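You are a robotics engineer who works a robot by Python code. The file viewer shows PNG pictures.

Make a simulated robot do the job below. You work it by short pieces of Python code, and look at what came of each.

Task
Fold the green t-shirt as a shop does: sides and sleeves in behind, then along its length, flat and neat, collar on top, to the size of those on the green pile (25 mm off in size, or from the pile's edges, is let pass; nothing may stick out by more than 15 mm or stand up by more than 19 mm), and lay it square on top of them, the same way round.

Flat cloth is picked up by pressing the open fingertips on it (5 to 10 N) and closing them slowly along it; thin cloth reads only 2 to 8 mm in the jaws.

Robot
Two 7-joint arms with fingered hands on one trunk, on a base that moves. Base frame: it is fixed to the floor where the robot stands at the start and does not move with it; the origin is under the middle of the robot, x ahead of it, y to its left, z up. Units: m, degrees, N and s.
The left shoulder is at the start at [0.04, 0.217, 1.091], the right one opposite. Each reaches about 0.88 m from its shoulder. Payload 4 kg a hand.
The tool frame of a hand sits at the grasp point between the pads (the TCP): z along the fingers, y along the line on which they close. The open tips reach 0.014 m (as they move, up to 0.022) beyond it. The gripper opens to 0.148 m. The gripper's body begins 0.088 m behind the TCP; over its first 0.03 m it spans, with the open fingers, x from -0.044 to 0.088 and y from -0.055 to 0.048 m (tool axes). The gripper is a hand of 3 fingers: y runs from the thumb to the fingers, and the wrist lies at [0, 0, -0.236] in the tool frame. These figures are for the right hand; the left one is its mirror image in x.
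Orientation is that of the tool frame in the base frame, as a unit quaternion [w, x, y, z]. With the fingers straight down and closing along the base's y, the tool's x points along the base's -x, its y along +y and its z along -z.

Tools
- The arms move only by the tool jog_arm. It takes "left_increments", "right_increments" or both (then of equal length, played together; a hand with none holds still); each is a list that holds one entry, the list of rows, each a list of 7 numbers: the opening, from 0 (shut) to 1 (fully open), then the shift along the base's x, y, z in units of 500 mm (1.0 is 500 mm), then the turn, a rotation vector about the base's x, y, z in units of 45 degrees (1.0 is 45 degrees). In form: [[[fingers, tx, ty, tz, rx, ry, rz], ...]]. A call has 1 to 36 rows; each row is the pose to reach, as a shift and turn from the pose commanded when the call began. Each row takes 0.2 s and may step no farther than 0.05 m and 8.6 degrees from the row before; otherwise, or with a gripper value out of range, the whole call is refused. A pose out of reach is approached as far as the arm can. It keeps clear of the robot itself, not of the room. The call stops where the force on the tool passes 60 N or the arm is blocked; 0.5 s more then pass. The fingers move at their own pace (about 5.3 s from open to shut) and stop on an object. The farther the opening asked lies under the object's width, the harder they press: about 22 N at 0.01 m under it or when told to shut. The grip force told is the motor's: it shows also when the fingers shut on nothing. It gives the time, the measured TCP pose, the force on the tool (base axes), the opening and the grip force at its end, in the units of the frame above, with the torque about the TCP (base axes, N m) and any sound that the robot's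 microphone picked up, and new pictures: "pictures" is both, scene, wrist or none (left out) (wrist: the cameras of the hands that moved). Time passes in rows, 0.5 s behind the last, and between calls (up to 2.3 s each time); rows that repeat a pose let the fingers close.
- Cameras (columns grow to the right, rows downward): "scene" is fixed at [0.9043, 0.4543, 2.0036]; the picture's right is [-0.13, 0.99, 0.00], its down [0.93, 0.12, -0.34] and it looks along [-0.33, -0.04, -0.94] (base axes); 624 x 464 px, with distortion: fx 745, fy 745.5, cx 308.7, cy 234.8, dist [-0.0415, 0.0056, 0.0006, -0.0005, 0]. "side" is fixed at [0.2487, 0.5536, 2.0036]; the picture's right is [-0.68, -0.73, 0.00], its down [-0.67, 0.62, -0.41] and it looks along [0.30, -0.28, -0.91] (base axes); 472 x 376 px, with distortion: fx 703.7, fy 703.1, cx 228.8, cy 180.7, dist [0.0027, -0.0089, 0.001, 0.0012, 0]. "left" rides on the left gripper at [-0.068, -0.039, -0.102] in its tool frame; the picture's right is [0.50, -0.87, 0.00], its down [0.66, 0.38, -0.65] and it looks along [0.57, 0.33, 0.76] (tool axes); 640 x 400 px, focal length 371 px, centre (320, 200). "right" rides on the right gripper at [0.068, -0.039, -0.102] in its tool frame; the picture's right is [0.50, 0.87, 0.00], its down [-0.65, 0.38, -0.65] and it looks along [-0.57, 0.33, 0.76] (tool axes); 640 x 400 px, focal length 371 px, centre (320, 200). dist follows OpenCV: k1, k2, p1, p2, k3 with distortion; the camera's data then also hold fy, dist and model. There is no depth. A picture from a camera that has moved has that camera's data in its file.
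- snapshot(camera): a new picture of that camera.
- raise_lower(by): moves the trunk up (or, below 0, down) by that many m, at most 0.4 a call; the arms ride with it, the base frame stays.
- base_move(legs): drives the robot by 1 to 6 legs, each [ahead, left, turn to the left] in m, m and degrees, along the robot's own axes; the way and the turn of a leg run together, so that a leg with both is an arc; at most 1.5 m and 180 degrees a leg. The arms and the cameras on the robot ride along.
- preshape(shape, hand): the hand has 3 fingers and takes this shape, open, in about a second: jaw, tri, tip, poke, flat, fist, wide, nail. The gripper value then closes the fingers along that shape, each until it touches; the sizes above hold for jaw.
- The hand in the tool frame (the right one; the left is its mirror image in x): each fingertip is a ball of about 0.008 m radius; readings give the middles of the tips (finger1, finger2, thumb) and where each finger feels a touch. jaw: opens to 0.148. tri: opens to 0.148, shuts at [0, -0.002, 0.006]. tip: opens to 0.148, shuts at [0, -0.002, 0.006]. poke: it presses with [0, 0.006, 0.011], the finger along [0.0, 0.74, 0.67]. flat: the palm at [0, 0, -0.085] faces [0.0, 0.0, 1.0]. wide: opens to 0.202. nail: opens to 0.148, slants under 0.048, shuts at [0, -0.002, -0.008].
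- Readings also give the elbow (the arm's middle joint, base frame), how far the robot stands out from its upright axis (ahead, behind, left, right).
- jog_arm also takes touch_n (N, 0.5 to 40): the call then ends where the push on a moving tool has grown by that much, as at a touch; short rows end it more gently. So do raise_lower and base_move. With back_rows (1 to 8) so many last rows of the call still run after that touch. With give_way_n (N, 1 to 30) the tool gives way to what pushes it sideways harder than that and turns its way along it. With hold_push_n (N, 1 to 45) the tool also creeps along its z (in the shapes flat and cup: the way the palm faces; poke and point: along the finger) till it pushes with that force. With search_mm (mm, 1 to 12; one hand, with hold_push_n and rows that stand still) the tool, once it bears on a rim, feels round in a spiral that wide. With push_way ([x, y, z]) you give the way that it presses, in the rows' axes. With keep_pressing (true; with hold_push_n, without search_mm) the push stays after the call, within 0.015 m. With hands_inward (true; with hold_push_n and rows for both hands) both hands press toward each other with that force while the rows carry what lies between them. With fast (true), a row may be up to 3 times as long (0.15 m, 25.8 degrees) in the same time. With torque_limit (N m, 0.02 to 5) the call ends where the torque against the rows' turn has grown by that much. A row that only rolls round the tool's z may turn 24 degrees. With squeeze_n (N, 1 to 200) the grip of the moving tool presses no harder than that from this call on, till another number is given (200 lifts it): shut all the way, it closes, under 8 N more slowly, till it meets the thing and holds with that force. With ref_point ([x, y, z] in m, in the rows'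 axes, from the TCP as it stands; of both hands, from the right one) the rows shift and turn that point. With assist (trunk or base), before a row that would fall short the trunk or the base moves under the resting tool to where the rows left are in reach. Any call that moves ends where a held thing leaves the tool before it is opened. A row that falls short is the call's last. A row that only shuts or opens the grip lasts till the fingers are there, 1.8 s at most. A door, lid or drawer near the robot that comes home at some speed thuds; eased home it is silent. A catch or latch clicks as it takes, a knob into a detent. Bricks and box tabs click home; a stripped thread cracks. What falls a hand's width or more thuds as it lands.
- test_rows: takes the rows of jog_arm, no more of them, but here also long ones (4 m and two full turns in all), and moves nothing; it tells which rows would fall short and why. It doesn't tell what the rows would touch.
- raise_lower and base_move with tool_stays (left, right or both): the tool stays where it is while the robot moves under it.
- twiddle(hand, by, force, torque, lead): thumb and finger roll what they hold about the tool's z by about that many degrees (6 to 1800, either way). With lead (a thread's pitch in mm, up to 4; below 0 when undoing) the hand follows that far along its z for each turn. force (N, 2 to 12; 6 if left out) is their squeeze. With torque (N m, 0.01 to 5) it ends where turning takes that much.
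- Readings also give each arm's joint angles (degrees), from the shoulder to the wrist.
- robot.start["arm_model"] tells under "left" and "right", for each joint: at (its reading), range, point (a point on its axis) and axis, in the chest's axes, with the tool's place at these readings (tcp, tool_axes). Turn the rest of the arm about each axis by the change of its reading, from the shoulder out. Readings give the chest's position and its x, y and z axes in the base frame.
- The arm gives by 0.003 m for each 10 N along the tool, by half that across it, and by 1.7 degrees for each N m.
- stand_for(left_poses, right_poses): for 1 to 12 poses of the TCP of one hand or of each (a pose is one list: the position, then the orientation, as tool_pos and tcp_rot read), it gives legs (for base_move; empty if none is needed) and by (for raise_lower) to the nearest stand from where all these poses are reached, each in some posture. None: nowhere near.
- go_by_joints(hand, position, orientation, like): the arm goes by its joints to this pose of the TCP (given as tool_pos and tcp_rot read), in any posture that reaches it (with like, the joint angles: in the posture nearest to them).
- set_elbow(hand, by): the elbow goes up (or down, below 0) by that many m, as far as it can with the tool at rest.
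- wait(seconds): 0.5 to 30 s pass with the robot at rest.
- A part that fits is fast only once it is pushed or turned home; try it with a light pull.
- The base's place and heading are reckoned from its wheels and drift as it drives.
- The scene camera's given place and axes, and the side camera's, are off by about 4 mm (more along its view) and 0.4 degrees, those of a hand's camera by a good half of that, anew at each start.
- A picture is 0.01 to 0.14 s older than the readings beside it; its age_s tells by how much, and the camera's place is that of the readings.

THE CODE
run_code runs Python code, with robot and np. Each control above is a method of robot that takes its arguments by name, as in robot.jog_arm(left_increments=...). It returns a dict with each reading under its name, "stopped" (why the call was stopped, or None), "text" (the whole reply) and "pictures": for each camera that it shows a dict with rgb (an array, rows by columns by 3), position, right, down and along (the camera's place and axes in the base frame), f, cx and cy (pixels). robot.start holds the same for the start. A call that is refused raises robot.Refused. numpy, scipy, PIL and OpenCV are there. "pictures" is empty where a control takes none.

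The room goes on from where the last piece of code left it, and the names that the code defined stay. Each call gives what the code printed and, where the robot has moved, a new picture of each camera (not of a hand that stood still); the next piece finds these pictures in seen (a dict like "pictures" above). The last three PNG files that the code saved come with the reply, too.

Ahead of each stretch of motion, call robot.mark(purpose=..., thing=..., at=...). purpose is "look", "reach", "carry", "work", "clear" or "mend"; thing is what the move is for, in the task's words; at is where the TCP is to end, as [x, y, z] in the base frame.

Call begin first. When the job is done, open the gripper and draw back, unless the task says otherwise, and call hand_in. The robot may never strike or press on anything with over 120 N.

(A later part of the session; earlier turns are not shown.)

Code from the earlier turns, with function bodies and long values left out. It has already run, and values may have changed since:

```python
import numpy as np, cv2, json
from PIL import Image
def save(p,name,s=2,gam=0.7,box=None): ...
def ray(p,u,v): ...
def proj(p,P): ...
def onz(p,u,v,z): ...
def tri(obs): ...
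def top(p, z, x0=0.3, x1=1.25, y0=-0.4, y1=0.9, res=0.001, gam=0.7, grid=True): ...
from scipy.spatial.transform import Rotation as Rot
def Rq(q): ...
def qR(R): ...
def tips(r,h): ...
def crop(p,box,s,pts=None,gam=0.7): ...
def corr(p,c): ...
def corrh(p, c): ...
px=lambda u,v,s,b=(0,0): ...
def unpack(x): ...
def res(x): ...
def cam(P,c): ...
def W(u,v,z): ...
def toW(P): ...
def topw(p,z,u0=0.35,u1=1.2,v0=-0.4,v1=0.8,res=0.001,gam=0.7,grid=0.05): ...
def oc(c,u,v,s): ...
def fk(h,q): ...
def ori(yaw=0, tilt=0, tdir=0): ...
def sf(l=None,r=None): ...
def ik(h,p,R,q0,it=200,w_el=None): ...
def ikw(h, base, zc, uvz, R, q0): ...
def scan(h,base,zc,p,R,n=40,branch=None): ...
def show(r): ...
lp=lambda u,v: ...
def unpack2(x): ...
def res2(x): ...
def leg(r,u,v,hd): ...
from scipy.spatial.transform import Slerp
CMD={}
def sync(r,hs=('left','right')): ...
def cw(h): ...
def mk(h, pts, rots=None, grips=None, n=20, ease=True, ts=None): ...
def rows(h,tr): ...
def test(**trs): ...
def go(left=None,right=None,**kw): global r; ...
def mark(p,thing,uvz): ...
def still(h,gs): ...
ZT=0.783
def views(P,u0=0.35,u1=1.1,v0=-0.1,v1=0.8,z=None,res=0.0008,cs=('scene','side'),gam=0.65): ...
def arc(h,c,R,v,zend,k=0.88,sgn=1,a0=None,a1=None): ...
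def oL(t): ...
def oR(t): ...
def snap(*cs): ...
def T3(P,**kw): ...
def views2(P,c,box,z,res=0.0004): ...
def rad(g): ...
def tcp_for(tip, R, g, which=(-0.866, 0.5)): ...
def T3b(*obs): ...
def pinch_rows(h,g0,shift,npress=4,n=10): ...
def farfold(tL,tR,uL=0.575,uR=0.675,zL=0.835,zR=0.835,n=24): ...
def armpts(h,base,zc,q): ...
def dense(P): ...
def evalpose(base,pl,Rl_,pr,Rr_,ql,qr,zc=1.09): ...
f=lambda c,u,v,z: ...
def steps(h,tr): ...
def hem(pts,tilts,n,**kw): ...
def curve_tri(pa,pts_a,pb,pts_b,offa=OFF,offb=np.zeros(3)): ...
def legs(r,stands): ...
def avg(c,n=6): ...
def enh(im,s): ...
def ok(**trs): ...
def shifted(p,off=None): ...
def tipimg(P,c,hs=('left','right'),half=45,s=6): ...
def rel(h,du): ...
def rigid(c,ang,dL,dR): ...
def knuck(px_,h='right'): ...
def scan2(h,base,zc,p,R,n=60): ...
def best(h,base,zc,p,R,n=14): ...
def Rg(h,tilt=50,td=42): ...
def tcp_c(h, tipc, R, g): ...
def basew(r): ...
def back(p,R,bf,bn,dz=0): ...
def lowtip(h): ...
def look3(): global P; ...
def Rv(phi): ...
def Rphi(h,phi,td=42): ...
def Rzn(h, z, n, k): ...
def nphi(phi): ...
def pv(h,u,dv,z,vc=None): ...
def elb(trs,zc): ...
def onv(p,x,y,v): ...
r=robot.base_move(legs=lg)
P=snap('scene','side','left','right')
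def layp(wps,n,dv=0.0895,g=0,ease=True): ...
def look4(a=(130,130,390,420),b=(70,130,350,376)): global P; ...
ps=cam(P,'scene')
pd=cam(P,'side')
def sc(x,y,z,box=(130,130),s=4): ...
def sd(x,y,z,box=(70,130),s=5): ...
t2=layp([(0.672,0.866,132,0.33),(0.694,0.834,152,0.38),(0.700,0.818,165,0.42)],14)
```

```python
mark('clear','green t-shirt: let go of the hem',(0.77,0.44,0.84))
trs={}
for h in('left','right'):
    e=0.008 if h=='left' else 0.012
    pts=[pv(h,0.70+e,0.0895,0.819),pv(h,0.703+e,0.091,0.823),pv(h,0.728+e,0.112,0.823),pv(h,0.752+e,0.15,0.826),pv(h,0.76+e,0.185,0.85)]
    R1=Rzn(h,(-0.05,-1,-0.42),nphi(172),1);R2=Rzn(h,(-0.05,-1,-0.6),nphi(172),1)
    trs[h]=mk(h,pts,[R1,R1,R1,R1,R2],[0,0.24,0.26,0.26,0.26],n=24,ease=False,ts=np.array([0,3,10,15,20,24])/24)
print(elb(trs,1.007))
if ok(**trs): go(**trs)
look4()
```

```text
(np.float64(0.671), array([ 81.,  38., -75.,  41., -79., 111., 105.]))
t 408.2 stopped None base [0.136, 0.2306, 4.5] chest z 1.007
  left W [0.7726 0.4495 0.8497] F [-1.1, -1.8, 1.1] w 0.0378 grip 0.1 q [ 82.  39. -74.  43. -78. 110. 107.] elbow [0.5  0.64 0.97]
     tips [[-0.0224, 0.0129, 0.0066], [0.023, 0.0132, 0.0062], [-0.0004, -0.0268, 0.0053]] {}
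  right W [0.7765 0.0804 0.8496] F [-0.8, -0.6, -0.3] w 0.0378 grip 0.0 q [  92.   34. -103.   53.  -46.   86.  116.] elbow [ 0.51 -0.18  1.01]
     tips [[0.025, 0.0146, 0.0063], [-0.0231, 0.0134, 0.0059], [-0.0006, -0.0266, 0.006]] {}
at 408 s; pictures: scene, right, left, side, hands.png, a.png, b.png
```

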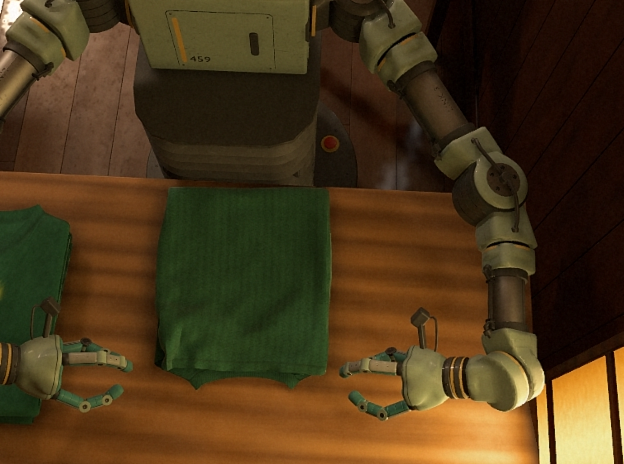

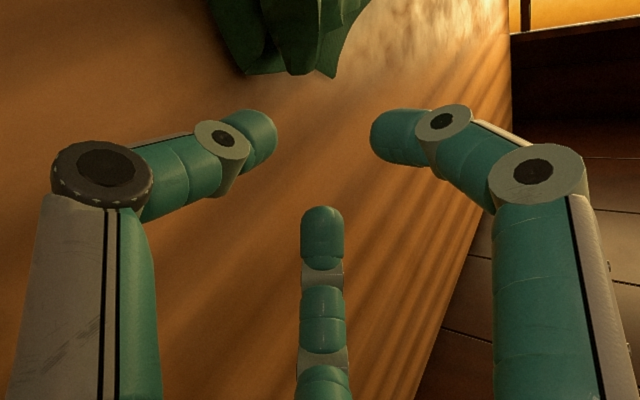

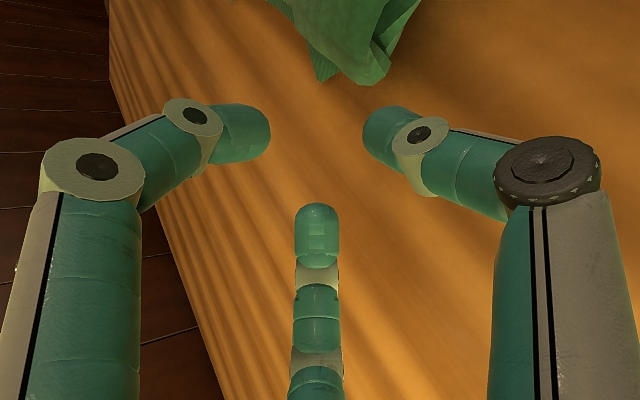

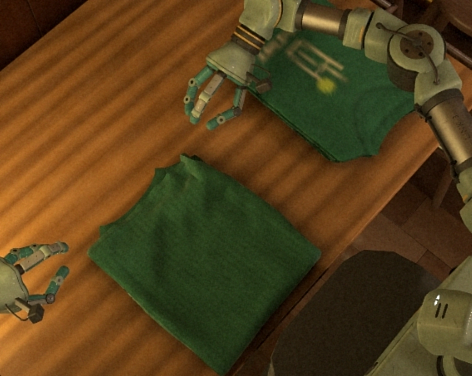

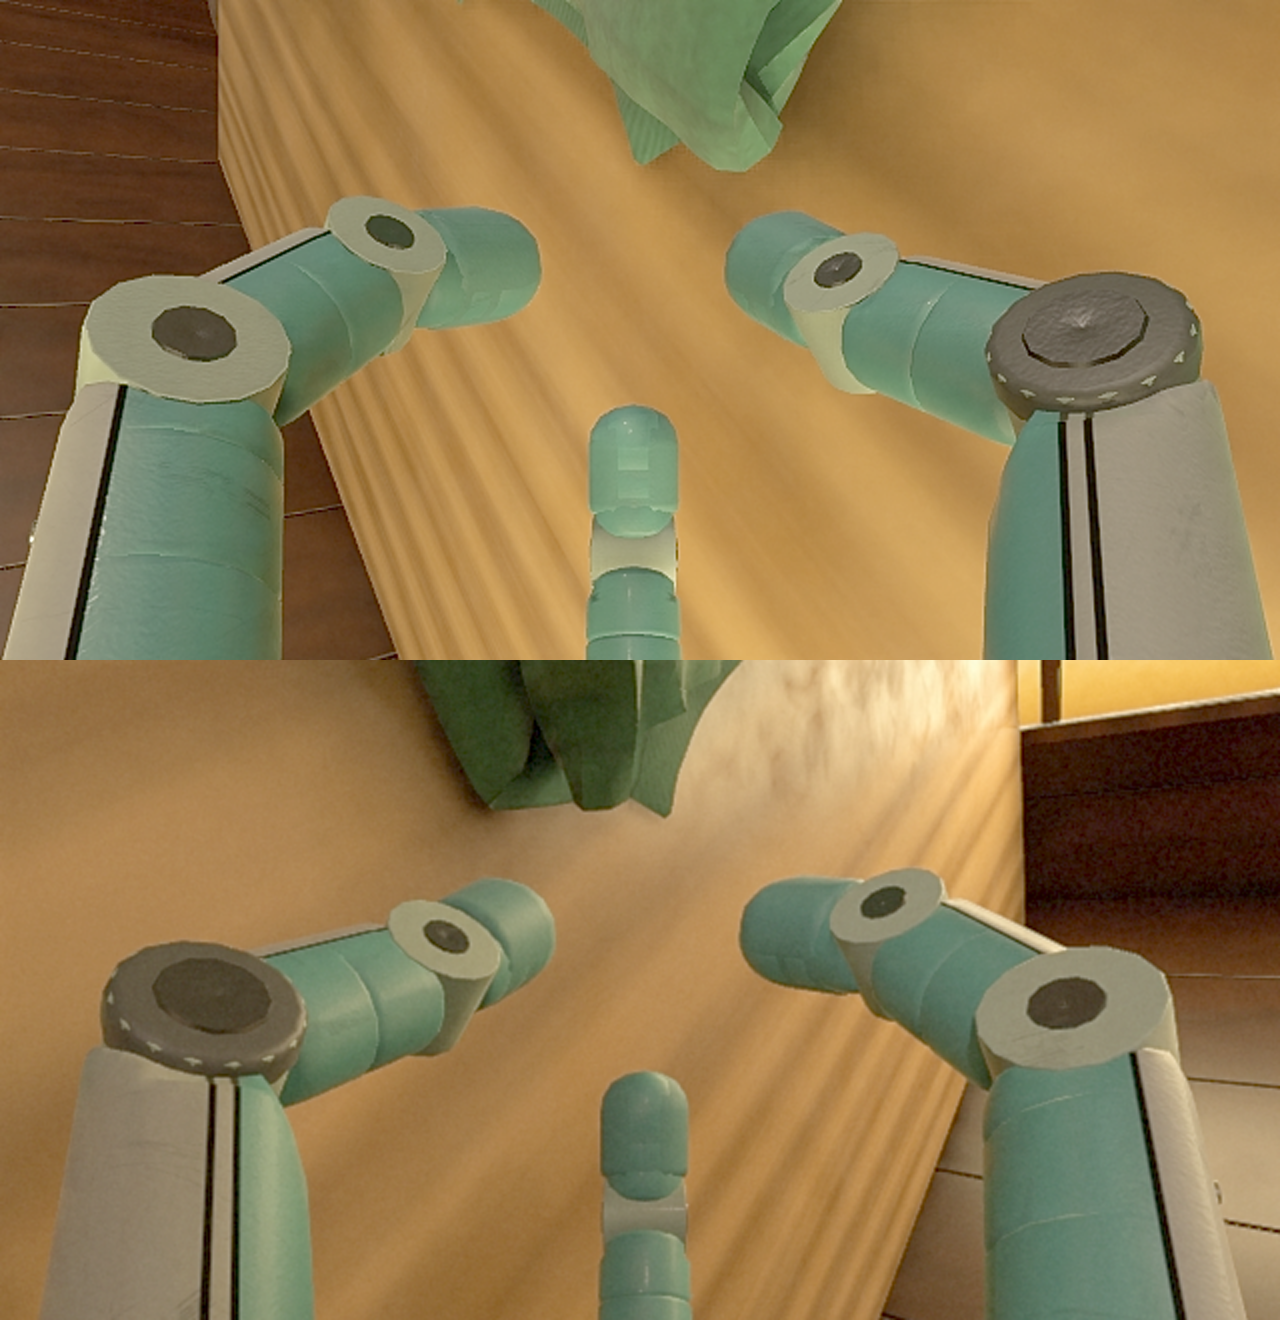

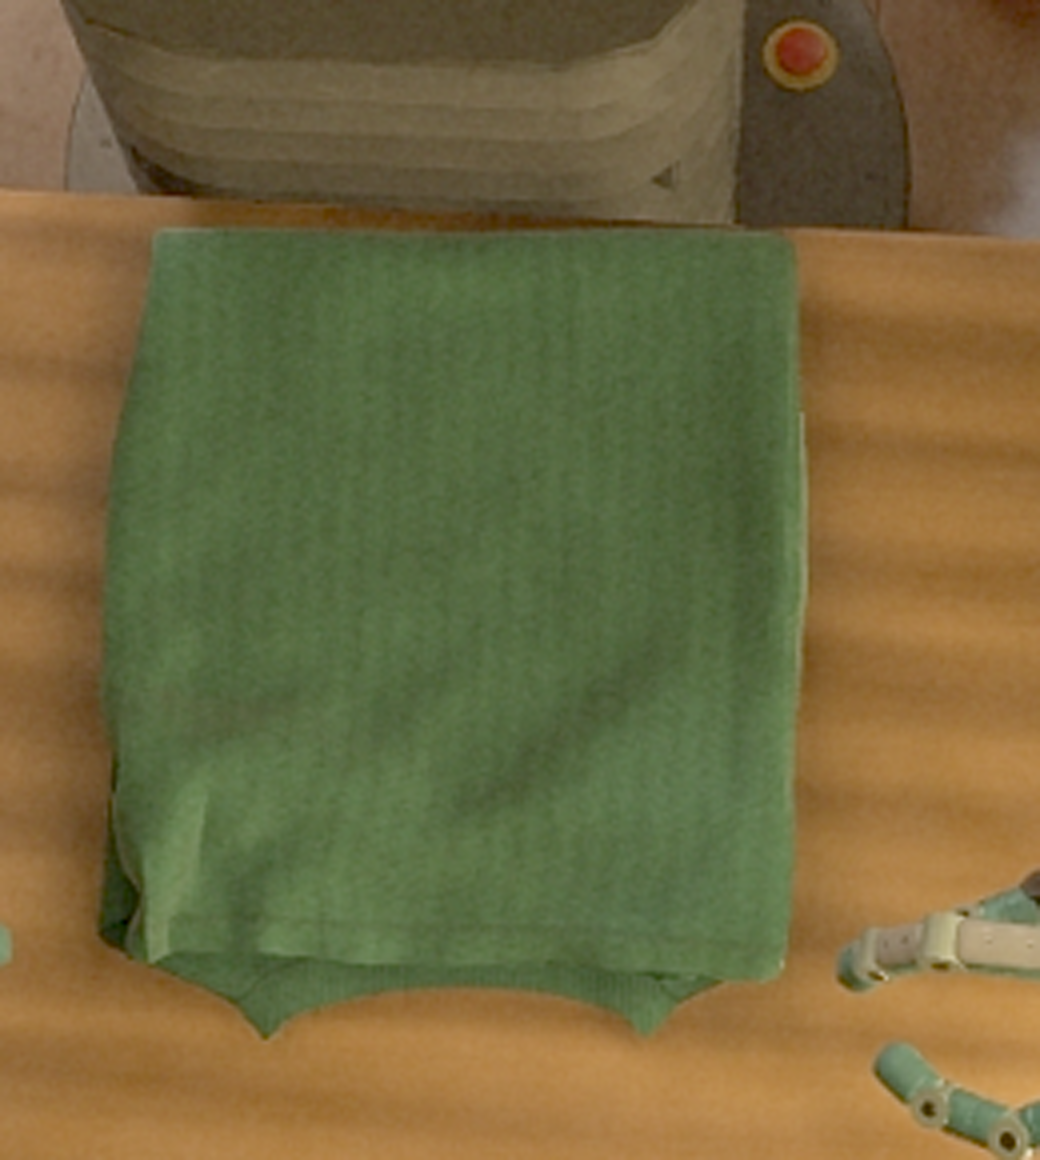

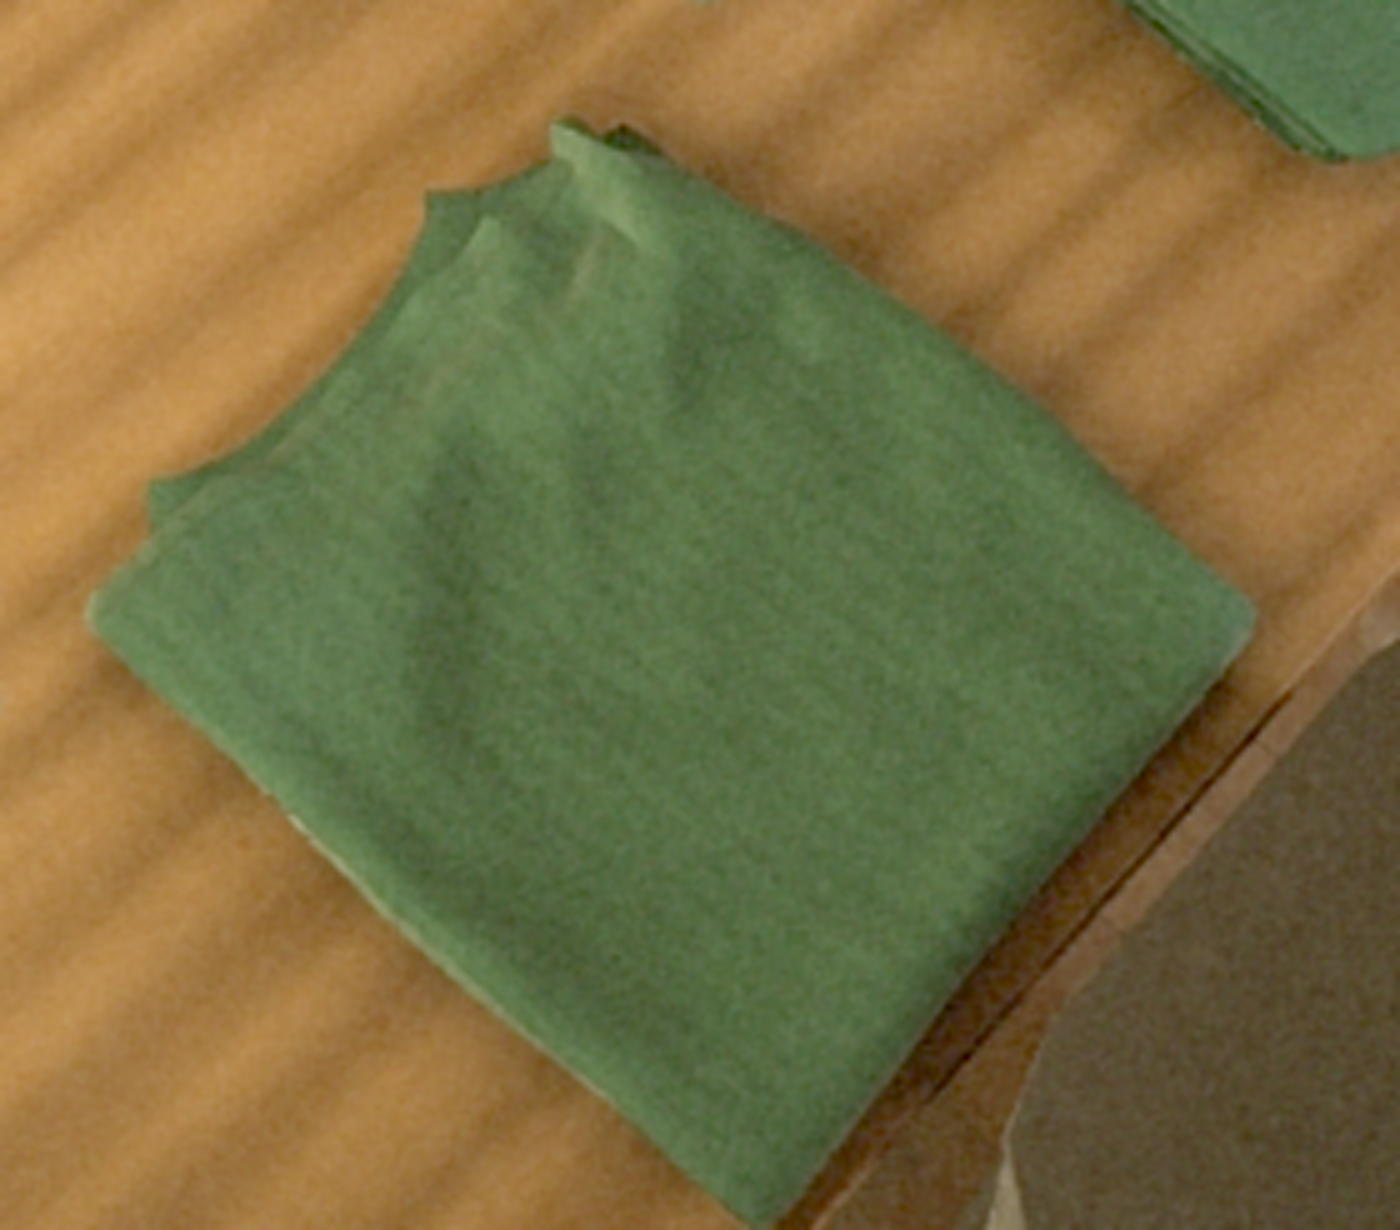

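```python
P={c:avg(c,6) for c in('scene','side')}
views(P,0.38,0.82,0.06,0.48,0.80,0.0004)
def tri2(a,b):
    o1,r1=ray(cam(P,'scene'),*a);o2,r2=ray(cam(P,'side'),*b)
    A=np.stack([r1,-r2],1);t=np.linalg.lstsq(A,o2-o1,rcond=None)[0]
    p1=o1+t[0]*r1;p2=o2+t[1]*r2
    return toW((p1+p2)/2).round(4),round(np.linalg.norm(p1-p2),4)
def un(xy,box,s): return (box[0]+(xy[0]+.5)/s-.5,box[1]+(xy[1]+.5)/s-.5)
for n,a,b in [('neckR',(266,1038),(427,192)),('neckL',(650,1036),(150,484)),('hemR',(152,962),(556,124)),('hemR2',(268,952),(488,218)),('hemL',(781,975),(90,606)),('foldR',(157,232),(1255,615))]:
    print(n,tri2(un(a,(130,130),4),un(b,(70,130),5)))
```

```text
neckR (array([0.7808, 0.2012, 0.7844]), np.float64(0.0004))
neckL (array([0.7722, 0.3551, 0.7846]), np.float64(0.0012))
hemR (array([0.7559, 0.1552, 0.8073]), np.float64(0.0015))
hemR2 (array([0.7489, 0.2   , 0.8037]), np.float64(0.0026))
hemL (array([0.7476, 0.4052, 0.8022]), np.float64(0.0037))
foldR (array([0.4383, 0.1226, 0.7986]), np.float64(0.0016))
at 408 s; pictures: top_scene.png, top_side.png
```

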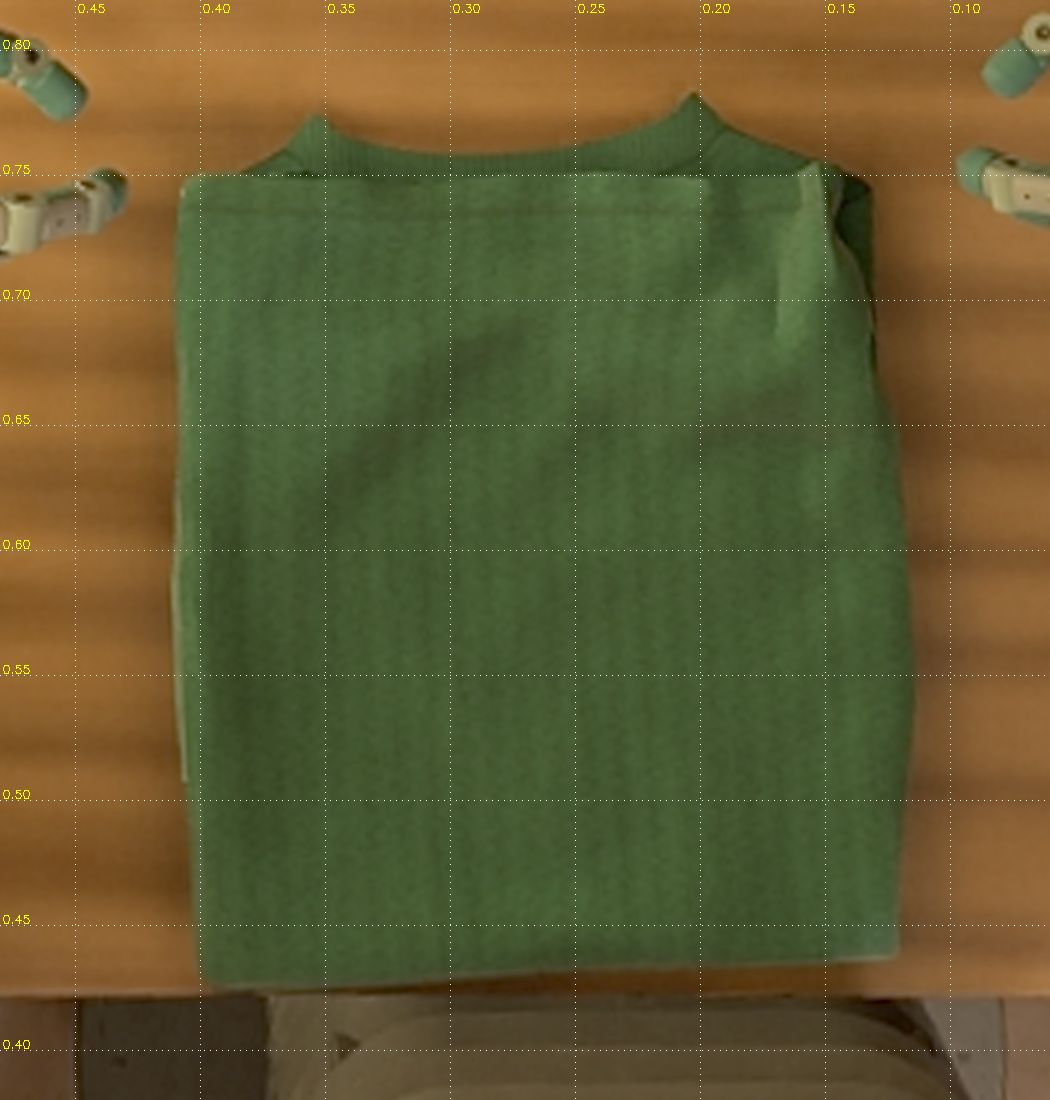

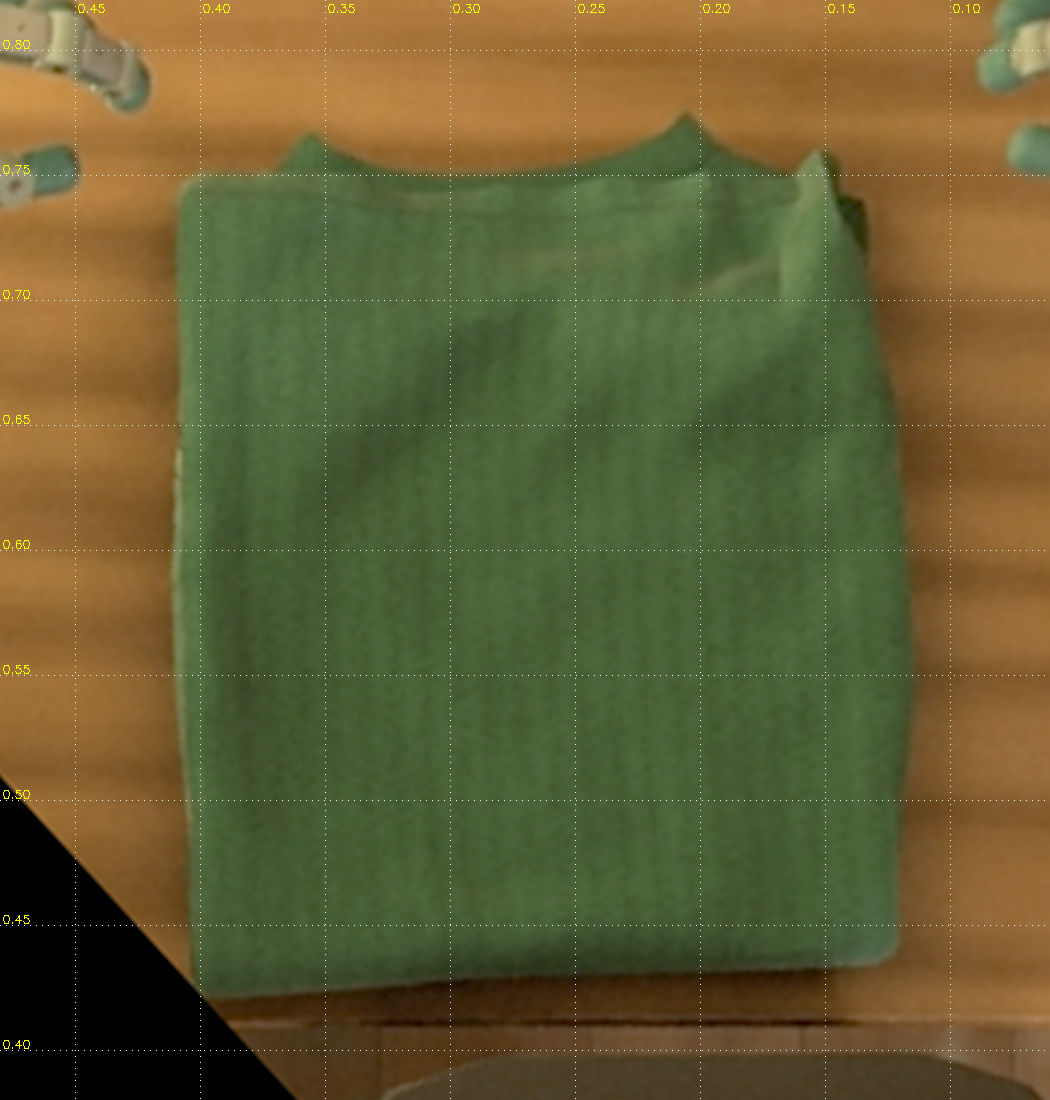

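```python
for base,zc in [((0.04,0.215,0),1.007),((0.02,0.215,0),1.007),((0.04,0.215,0),1.06)]:
    print(base,zc)
    q=np.array(r['right_joint angles'])
    Rs=Slerp([0,1],Rot.concatenate([CMD['right'][1],ori(26)]))
    p0=cw('right')+[base[0]-0.15,0,0]
    for s in np.linspace(0,1,8): q,e,el=ikw('right',base,zc,p0*(1-s)+s*np.array([0.595,0.264,0.81]),Rs(s),q)
    print(q.round(),e,el.round(2))
    for s in np.linspace(0,1,9):
        q,e,el=ikw('right',base,zc,(0.595+0.01*s,0.264-0.025*s,0.80),ori(26+184*s),q)
    print(q.round(),e,el.round(2))
    for s in np.linspace(0,1,5):
        q,e,el=ikw('right',base,zc,(0.605-0.13*s,0.239,0.80),ori(210),q)
    print(q.round(),e,el.round(2))
    for h in('left','right'):
      for z,phi in[(0.76,-45),(0.73,-80)]:
        qq=np.array([60,50,-40,110,-60,60,-120.])
        qq,e,el=ikw(h,base,zc,pv(h,0.37,0.10,z,0.24),Rzn(h,(0,-1,-0.1),nphi(phi),1),qq);print(h,z,phi,qq.round(),round(e,4),el.round(2))
print(np.degrees((ori(26)*CMD['right'][1].inv()).magnitude()))
```

```text
(0.04, 0.215, 0) 1.007
[ 110.   -4. -121.   64.  -81.   85.   97.] 4.365789040787549e-06 [0.43 0.05 1.12]
[ 107.   -0. -118.   65.  -87.   87.  -88.] 0.00010725364235102091 [0.44 0.03 1.1 ]
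[ 113.    6. -115.  101.  -91.   78.  -57.] 7.066226516715444e-06 [ 0.42 -0.02  1.14]
left 0.76 -45 [ 21.  65. -51. 118. -44.  51. -98.] 0.0002 [0.17 0.75 0.85]
left 0.73 -80 [  15.   61.  -44.  113.  -50.   55. -134.] 0.0001 [0.15 0.74 0.82]
right 0.76 -45 [ 26.  59. -56. 121. -50.  41. -87.] 0.0001 [ 0.19 -0.3   0.83]
right 0.73 -80 [  19.   55.  -50.  117.  -56.   47. -124.] 0.0 [ 0.18 -0.29  0.8 ]
(0.02, 0.215, 0) 1.007
[ 108.   -6. -122.   57.  -81.   88.   91.] 2.5200692596090914e-06 [0.41 0.06 1.1 ]
[ 105.   -3. -119.   58.  -87.   90.  -94.] 0.0001164476529123625 [0.42 0.04 1.09]
[ 112.    6. -115.   96.  -91.   79.  -61.] 3.6692411491580615e-06 [ 0.41 -0.01  1.13]
left 0.76 -45 [ 24.  63. -51. 114. -45.  53. -97.] 0.0 [0.16 0.75 0.85]
left 0.73 -80 [  18.   59.  -45.  110.  -51.   58. -133.] 0.0 [0.15 0.73 0.82]
right 0.76 -45 [ 28.  58. -56. 118. -50.  44. -87.] 0.0 [ 0.18 -0.3   0.82]
right 0.73 -80 [  21.   54.  -50.  114.  -56.   49. -124.] 0.0002 [ 0.17 -0.28  0.8 ]
(0.04, 0.215, 0) 1.06
[ 105.   -5. -124.   65.  -82.   79.  100.] 9.384169219126276e-06 [0.44 0.05 1.14]
[ 102.   -1. -121.   65.  -87.   81.  -85.] 0.00010963473222262697 [0.44 0.03 1.13]
[ 109.    4. -119.  101.  -94.   71.  -52.] 6.96226793883011e-06 [ 0.43 -0.01  1.16]
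left 0.76 -45 [  18.   61.  -52.  110.  -45.   55. -106.] 0.0 [0.16 0.74 0.88]
left 0.73 -80 [  13.   56.  -46.  105.  -52.   60. -142.] 0.0 [0.15 0.72 0.85]
right 0.76 -45 [ 21.  55. -56. 114. -50.  45. -97.] 0.0 [ 0.18 -0.29  0.85]
right 0.73 -80 [  15.   51.  -50.  109.  -56.   51. -134.] 0.0001 [ 0.17 -0.27  0.83]
91.88107596947268
at 408 s; pictures: none, as the robot has not moved
```

```python
mark('reach','green t-shirt: press on the folded packet to turn it',(0.595,0.264,0.80))
lg=legs(r,[(0.04,0.215,0)]);print(lg)
r=robot.base_move(legs=lg);sync(r);show(r);print(basew(r))
P=snap('scene','side')
Image.fromarray(tipimg(P,'scene')).save('a.png');Image.fromarray(tipimg(P,'side')).save('b.png')
```

```text
[[-0.10999627814978852, -0.004611870466592243, 0.34999999999999964]]
t 410.3 stopped None base [0.0237, 0.2147, 4.8] chest z 1.007
  left W [0.6574 0.4488 0.8497] F [-1.0, -1.8, 1.9] w 0.0378 grip 0.0 q [ 82.  38. -74.  43. -78. 110. 107.] elbow [0.38 0.64 0.97]
     tips [[-0.0234, 0.0127, 0.0056], [0.023, 0.0132, 0.0062], [-0.0004, -0.0268, 0.0053]] {}
  right W [0.6634 0.0797 0.8498] F [-0.8, -0.6, 0.1] w 0.0378 grip 0.1 q [  92.   34. -104.   54.  -46.   86.  116.] elbow [ 0.4  -0.18  1.01]
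     tips [[0.025, 0.0146, 0.0063], [-0.0231, 0.0134, 0.0059], [-0.0006, -0.0266, 0.006]] {}
[ 0.0368  0.2129 -0.05  ]
at 410 s; pictures: scene, right, left, side, a.png, b.png
```

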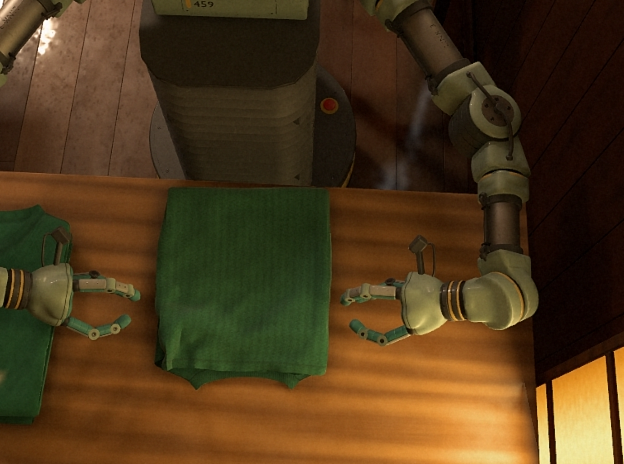

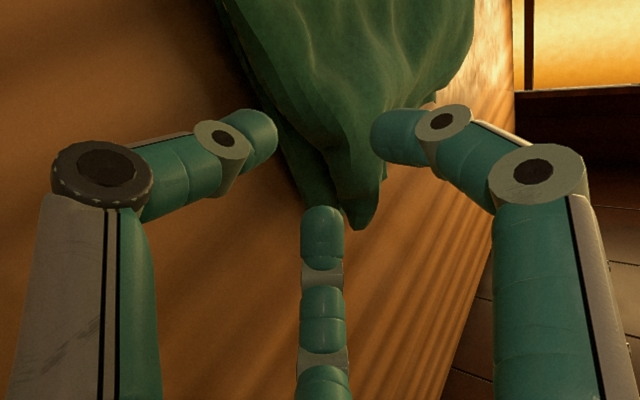

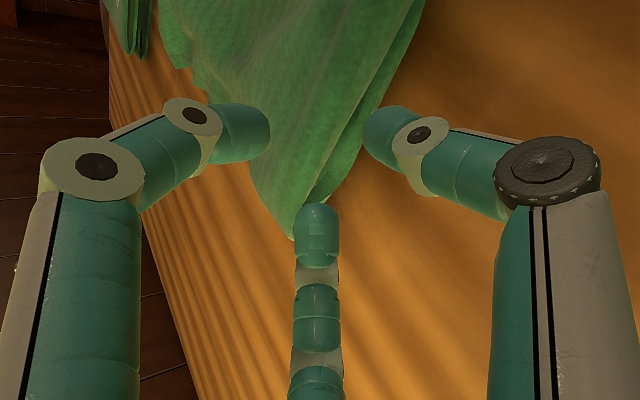

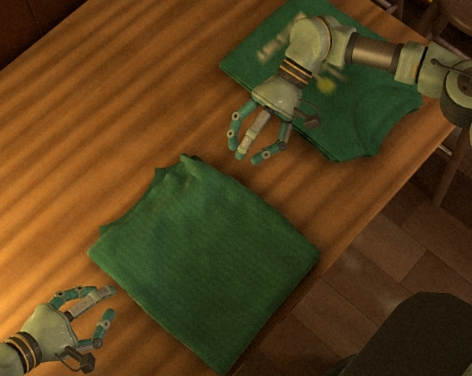

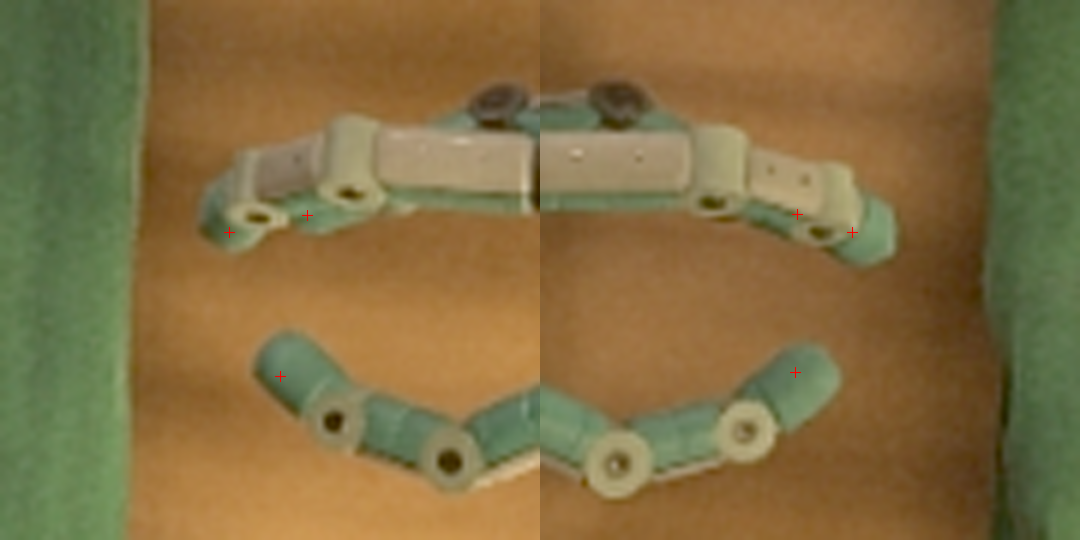

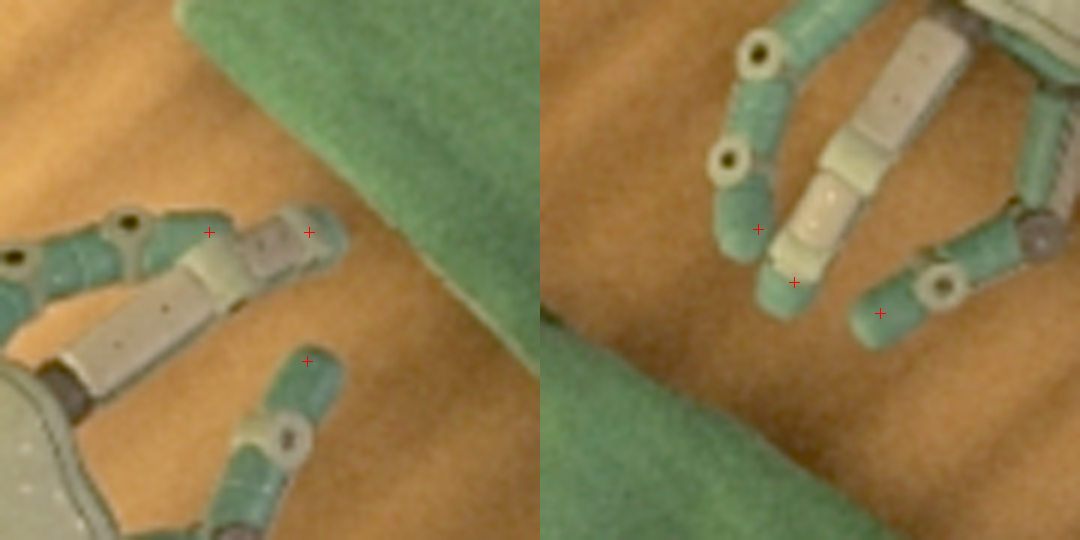

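```python
OFF=np.array([-0.006,0.004,0.])
tR=mk('right',[(0.62,0.19,0.885),(0.597,0.26,0.85),(0.595,0.264,0.816)],[Slerp([0,1],Rot.concatenate([CMD['right'][1],ori(26)]))(0.6),ori(26),ori(26)],[0.72,1,1],n=24,ts=np.array([0,0.45,0.8,1]))
tL=mk('left',[(0.58,0.46,0.895),(0.50,0.465,0.91),(0.42,0.465,0.90)],[Rzn('left',(0,-1,-0.5),nphi(125),1),Rzn('left',(0,-1,-0.4),nphi(78),1),Rzn('left',(0,-1,-0.35),nphi(30),1)],[0.4,0.5,0.6],n=24,ts=np.array([0,1/3,2/3,1]))
print(elb({'left':tL},1.007),steps('left',tL),steps('right',tR))
print(ok(left=tL,right=tR))
```

```text
(np.float64(0.785), array([ 45.,  79., -44., 109., -52.,  79.,  -7.])) (np.float64(0.0137), np.float64(7.37)) (np.float64(0.0154), np.float64(6.64))
True
at 410 s; pictures: scene, side
```

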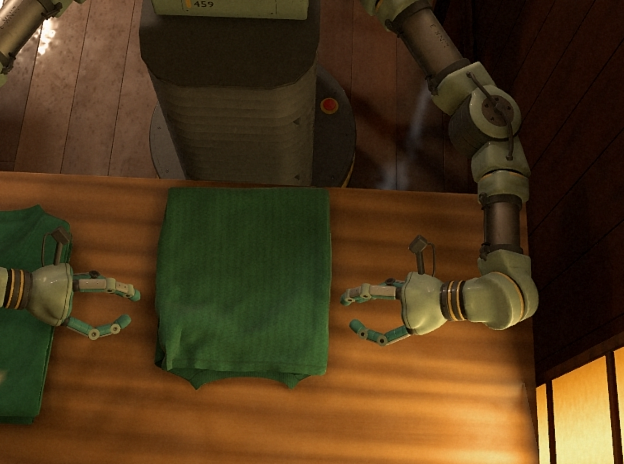

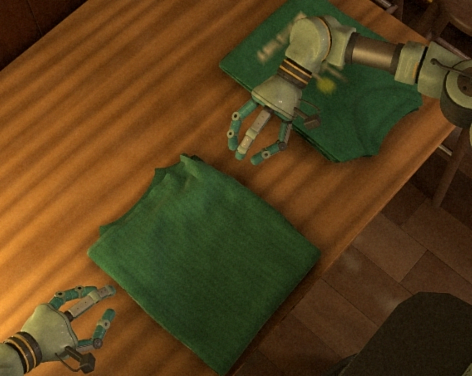

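```python
for end,zd in [((0.42,0.42,0.90),(0.3,-1,-0.2)),((0.42,0.42,0.90),(0.5,-1,-0.2)),((0.44,0.43,0.89),(0.5,-1,-0.1)),((0.44,0.43,0.89),(0.7,-1,-0.2))]:
    e=np.array(end);p0=cw('left');zd=np.array(zd);z0=np.array([-0.05,-1,-0.6])
    tL=mk('left',[p0*2/3+e/3+[0,0,0.03],p0/3+e*2/3+[0,0,0.02],e],[Rzn('left',z0*2/3+zd/3,nphi(125),1),Rzn('left',z0/3+zd*2/3,nphi(78),1),Rzn('left',zd,nphi(30),1)],[0.4,0.5,0.6],n=24,ts=np.array([0,1/3,2/3,1]))
    print(end,zd,elb({'left':tL},1.007),steps('left',tL))
```

```text
(0.42, 0.42, 0.9) [ 0.3 -1.  -0.2] (np.float64(0.793), array([ 19.,  85., -29., 127., -33.,  40.,  -4.])) (np.float64(0.013), np.float64(7.36))
(0.42, 0.42, 0.9) [ 0.5 -1.  -0.2] (np.float64(0.797), array([ 14.,  92., -32., 134.,  -8.,  21., -20.])) (np.float64(0.013), np.float64(7.49))
(0.44, 0.43, 0.89) [ 0.5 -1.  -0.1] (np.float64(0.79), array([ -7.,  79.,  -5., 128., -29.,  29.,  -7.])) (np.float64(0.0117), np.float64(7.57))
(0.44, 0.43, 0.89) [ 0.7 -1.  -0.2] (np.float64(0.797), array([  5.,  92., -26., 136.,  24.,  11., -51.])) (np.float64(0.0117), np.float64(7.69))
at 410 s; pictures: none, as the robot has not moved
```

```python
b=basew(r)
for zc in(1.007,1.06,1.10,1.14):
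    dz=zc-1.007
    q=np.array(r['left_joint angles']);out=[]
    wps=[(0.652,0.452,0.85+dz,172,0.6),(0.56,0.45,0.895+dz/2,125,0.45),(0.47,0.44,0.895,78,0.3),(0.38,0.43,0.875,30,0.2),(0.335,0.43,0.81,-20,0.1),(0.35,0.42,0.74,-70,0.1),(0.36,0.34,0.74,-70,0.1),(0.33,0.335,0.80,-20,0.1),(0.36,0.335,0.92,30,0.1),(0.45,0.335,1.05,80,0.15),(0.55,0.335,1.10,90,0.15)]
    for a,c in zip(wps[:-1],wps[1:]):
        for s in np.linspace(0.2,1,5):
            w=np.array(a)*(1-s)+np.array(c)*s
            q,e,el=ikw('left',b,zc,w[:3],Rzn('left',(-0.05,-1,-w[4]),nphi(w[3]),1),q)
        out.append((round(el[1],3),round(el[2],2),int(q[6])))
    print(zc,[(float(a),float(b_),c) for a,b_,c in out])
```

```text
1.007 [(0.718, 0.95, 78), (0.76, 0.93, 40), (0.786, 0.94, -16), (0.787, 0.93, -86), (0.759, 0.85, -134), (0.73, 0.81, -118), (0.762, 0.87, -65), (0.773, 0.93, 1), (0.744, 0.99, 68), (0.689, 1.02, 71)]
1.06 [(0.717, 0.99, 76), (0.756, 0.96, 33), (0.78, 0.97, -22), (0.774, 0.94, -88), (0.737, 0.86, -139), (0.706, 0.83, -125), (0.744, 0.88, -69), (0.766, 0.94, -3), (0.744, 1.0, 64), (0.693, 1.03, 69)]
1.1 [(0.716, 1.02, 74), (0.751, 0.99, 29), (0.774, 0.99, -26), (0.761, 0.95, -91), (0.719, 0.88, -144), (0.688, 0.85, -131), (0.727, 0.89, -74), (0.757, 0.96, -8), (0.743, 1.02, 60), (0.694, 1.05, 66)]
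1.14 [(0.714, 1.05, 72), (0.744, 1.01, 23), (0.765, 1.01, -30), (0.747, 0.96, -95), (0.702, 0.9, -150), (0.67, 0.87, -138), (0.711, 0.91, -79), (0.747, 0.97, -13), (0.74, 1.04, 55), (0.693, 1.06, 63)]
at 410 s; pictures: none, as the robot has not moved
```

```python
for base,zc in [((0.04,0.178,0),1.08),((0.055,0.178,0),1.08)]:
    q=np.array(r['right_joint angles'])
    Rs=Slerp([0,1],Rot.concatenate([CMD['right'][1],ori(26)]))
    p0=cw('right')+[base[0]-0.037,-0.035,zc-1.007]
    for s in np.linspace(0,1,8): q,e,el=ikw('right',base,zc,p0*(1-s)+s*np.array([0.595,0.264,0.81]),Rs(s),q)
    print(q.round(),e,el.round(2))
    for s in np.linspace(0,1,9):
        q,e,el=ikw('right',base,zc,(0.595+0.01*s,0.264-0.055*s,0.80),ori(26+184*s),q)
    print(q.round(),e,el.round(2))
    for s in np.linspace(0,1,5):
        q,e,el=ikw('right',base,zc,(0.605-0.13*s,0.209,0.80),ori(210),q)
    print(q.round(),e,el.round(2))
    q=np.array(r['left_joint angles']);out=[]
    wps=[(0.652,0.417,0.85+zc-1.007,172,0.6),(0.56,0.42,0.91,125,0.45),(0.47,0.41,0.895,78,0.3),(0.38,0.40,0.875,30,0.2),(0.335,0.40,0.81,-20,0.1),(0.35,0.39,0.74,-70,0.1),(0.36,0.31,0.74,-70,0.1),(0.33,0.305,0.80,-20,0.1),(0.36,0.305,0.92,30,0.1),(0.45,0.305,1.05,80,0.15),(0.55,0.305,1.10,90,0.15)]
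    for a,c in zip(wps[:-1],wps[1:]):
        for s in np.linspace(0.2,1,5):
            w=np.array(a)*(1-s)+np.array(c)*s
            q,e,el=ikw('left',base,zc,w[:3],Rzn('left',(-0.05,-1,-w[4]),nphi(w[3]),1),q)
        out.append((round(el[1],3),round(el[2],2),int(q[6])))
    print(zc,[(float(a),float(b_),c) for a,b_,c in out])
```

```text
[ 101.  -11. -124.   57.  -81.   80.   99.] 2.6797795411472332e-05 [0.43 0.05 1.14]
[ 100.   -3. -122.   64.  -87.   79.  -84.] 0.00010829727286045982 [0.44 0.   1.13]
[ 107.    3. -120.   99.  -95.   70.  -51.] 7.3615792524025106e-06 [ 0.44 -0.03  1.17]
1.08 [(0.681, 1.0, 72), (0.719, 0.98, 30), (0.742, 0.99, -26), (0.734, 0.95, -92), (0.696, 0.88, -143), (0.666, 0.84, -130), (0.705, 0.89, -74), (0.729, 0.96, -9), (0.711, 1.02, 60), (0.662, 1.04, 66)]
[ 103.  -10. -124.   62.  -82.   78.  104.] 2.705155333864318e-05 [0.45 0.05 1.14]
[ 101.   -1. -122.   69.  -88.   78.  -80.] 0.0001053359675564449 [ 0.46 -0.01  1.14]
[ 107.    3. -121.  103.  -96.   68.  -47.] 6.577970199824518e-06 [ 0.45 -0.03  1.18]
1.08 [(0.69, 1.0, 74), (0.726, 0.98, 30), (0.747, 1.0, -29), (0.74, 0.97, -95), (0.704, 0.89, -145), (0.675, 0.85, -131), (0.713, 0.91, -77), (0.735, 0.98, -12), (0.718, 1.02, 60), (0.672, 1.04, 67)]
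at 410 s; pictures: none, as the robot has not moved
```

```python
r=robot.raise_lower(by=0.073);sync(r)
r=robot.base_move(legs=legs(r,[(0.04,0.178,0)]));sync(r);show(r);print(basew(r))
tR=mk('right',[(0.62,0.18,0.905),(0.597,0.26,0.85),(0.595,0.264,0.817)],[Slerp([0,1],Rot.concatenate([CMD['right'][1],ori(26)]))(0.6),ori(26),ori(26)],[0.72,1,1],n=24,ts=np.array([0,0.45,0.8,1]))
tL=mk('left',[(0.57,0.44,0.915),(0.48,0.43,0.905),(0.39,0.42,0.885)],[Rzn('left',(-0.05,-1,-0.45),nphi(125),1),Rzn('left',(-0.05,-1,-0.3),nphi(78),1),Rzn('left',(-0.05,-1,-0.2),nphi(30),1)],[0.4,0.5,0.6],n=24,ts=np.array([0,1/3,2/3,1]))
e=elb({'left':tL},r['chest position'][2]);print(e,steps('left',tL),steps('right',tR))
if e[0]<0.757 and ok(left=tL,right=tR): go(left=tL,right=tR)
```

```text
t 413.7 stopped None base [0.0283, 0.1849, 4.6] chest z 1.0789
  left W [0.662  0.4109 0.9224] F [-0.8, -1.9, 1.4] w 0.0378 grip 0.1 q [ 82.  39. -74.  43. -78. 110. 107.] elbow [0.39 0.6  1.04]
     tips [[-0.0234, 0.0127, 0.0056], [0.023, 0.0132, 0.0062], [-0.0004, -0.0268, 0.0053]] {}
  right W [0.6681 0.0415 0.9227] F [-0.9, -1.0, -0.7] w 0.0378 grip 0.0 q [  92.   34. -103.   54.  -46.   86.  116.] elbow [ 0.4  -0.22  1.09]
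     tips [[0.025, 0.0146, 0.0063], [-0.0231, 0.0134, 0.0059], [-0.0006, -0.0266, 0.006]] {}
[ 0.0378  0.1858 -0.25  ]
(np.float64(0.751), array([ 25.,  76., -42., 108., -45.,  75., -28.])) (np.float64(0.0152), np.float64(7.55)) (np.float64(0.0186), np.float64(6.64))
t 419.6 stopped None base [0.0283, 0.185, 4.6] chest z 1.0789
  left W [0.3962 0.4156 0.8857] F [-0.9, -2.5, 1.4] w 0.0877 grip 0.1 q [ 25.  77. -41. 108. -45.  75. -27.] elbow [0.15 0.74 1.  ]
     tips [[-0.0451, 0.0255, 0.0056], [0.0451, 0.0263, 0.0061], [0.0003, -0.0521, 0.0058]] {}
  right W [0.6006 0.2597 0.8174] F [0.4, 0.4, 0.3] w 0.1478 grip 0.0 q [ 103.  -10. -122.   58.  -83.   82.   99.] elbow [0.44 0.05 1.14]
     tips [[0.0707, 0.0408, 0.0058], [-0.0715, 0.0419, 0.0058], [-0.0003, -0.082, 0.0066]] {}
at 420 s; pictures: scene, right, left, side
```

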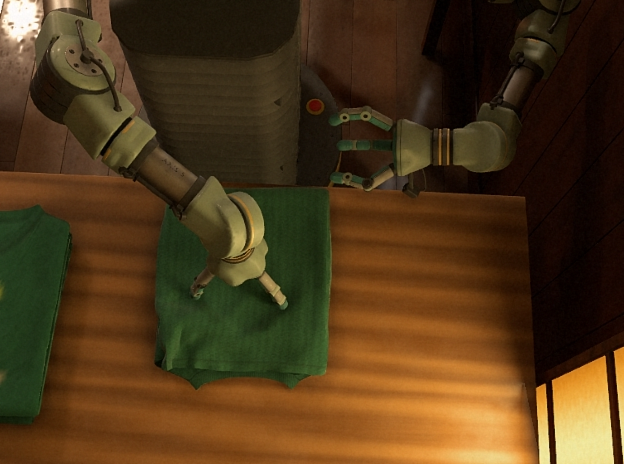

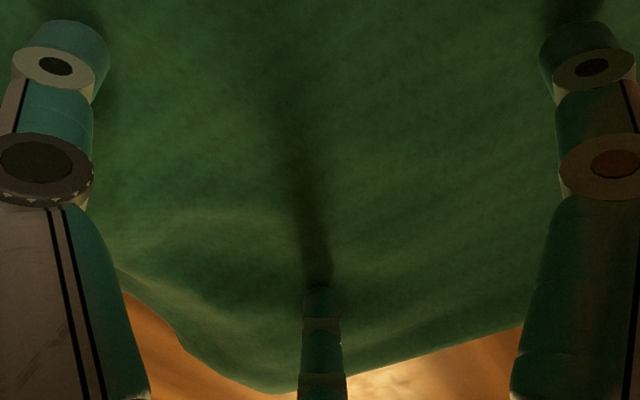

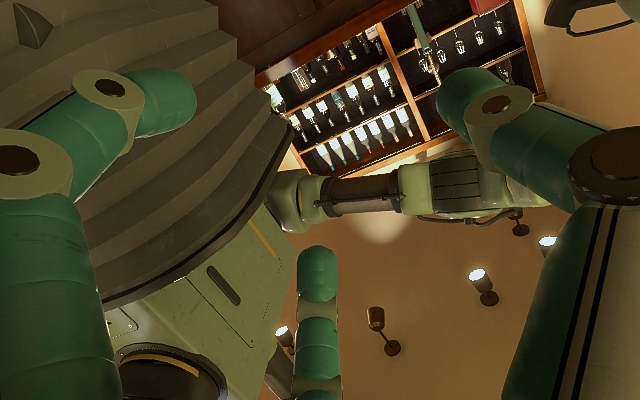

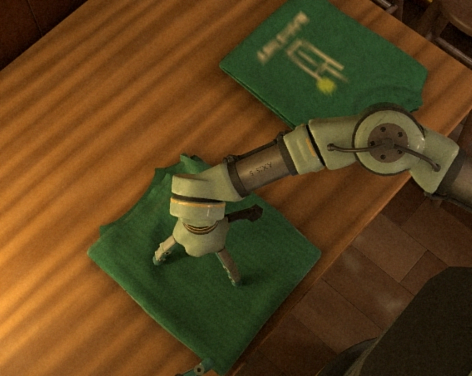

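```python
mark('work','green t-shirt: turn the folded packet on the table',(0.605,0.215,0.805))
go(right=mk('right',[(0.595,0.264,0.811)],[ori(26)],[1],n=4),hold_push_n=8)
z=cw('right')[2];print(z,r['right_force'])
```

```text
t 421.0 stopped None base [0.0283, 0.185, 4.6] chest z 1.079
  left W [0.396  0.4156 0.8857] F [-0.7, -2.3, 1.2] w 0.0877 grip 0.0 q [ 25.  76. -41. 108. -45.  75. -27.] elbow [0.15 0.74 1.  ]
     tips [[-0.0451, 0.0255, 0.0056], [0.0451, 0.0263, 0.0061], [0.0003, -0.0521, 0.0058]] {}
  right W [0.6011 0.2597 0.8017] F [-1.3, 0.2, 5.8] w 0.1478 grip 0.1 q [ 101.  -10. -123.   58.  -83.   80.  100.] elbow [0.44 0.05 1.13]
     tips [[0.0719, 0.0414, 0.0064], [-0.0713, 0.0411, 0.0065], [-0.0003, -0.082, 0.0066]] {}
0.8017 [-1.3, 0.2, 5.8]
at 421 s; pictures: scene, right, side
```

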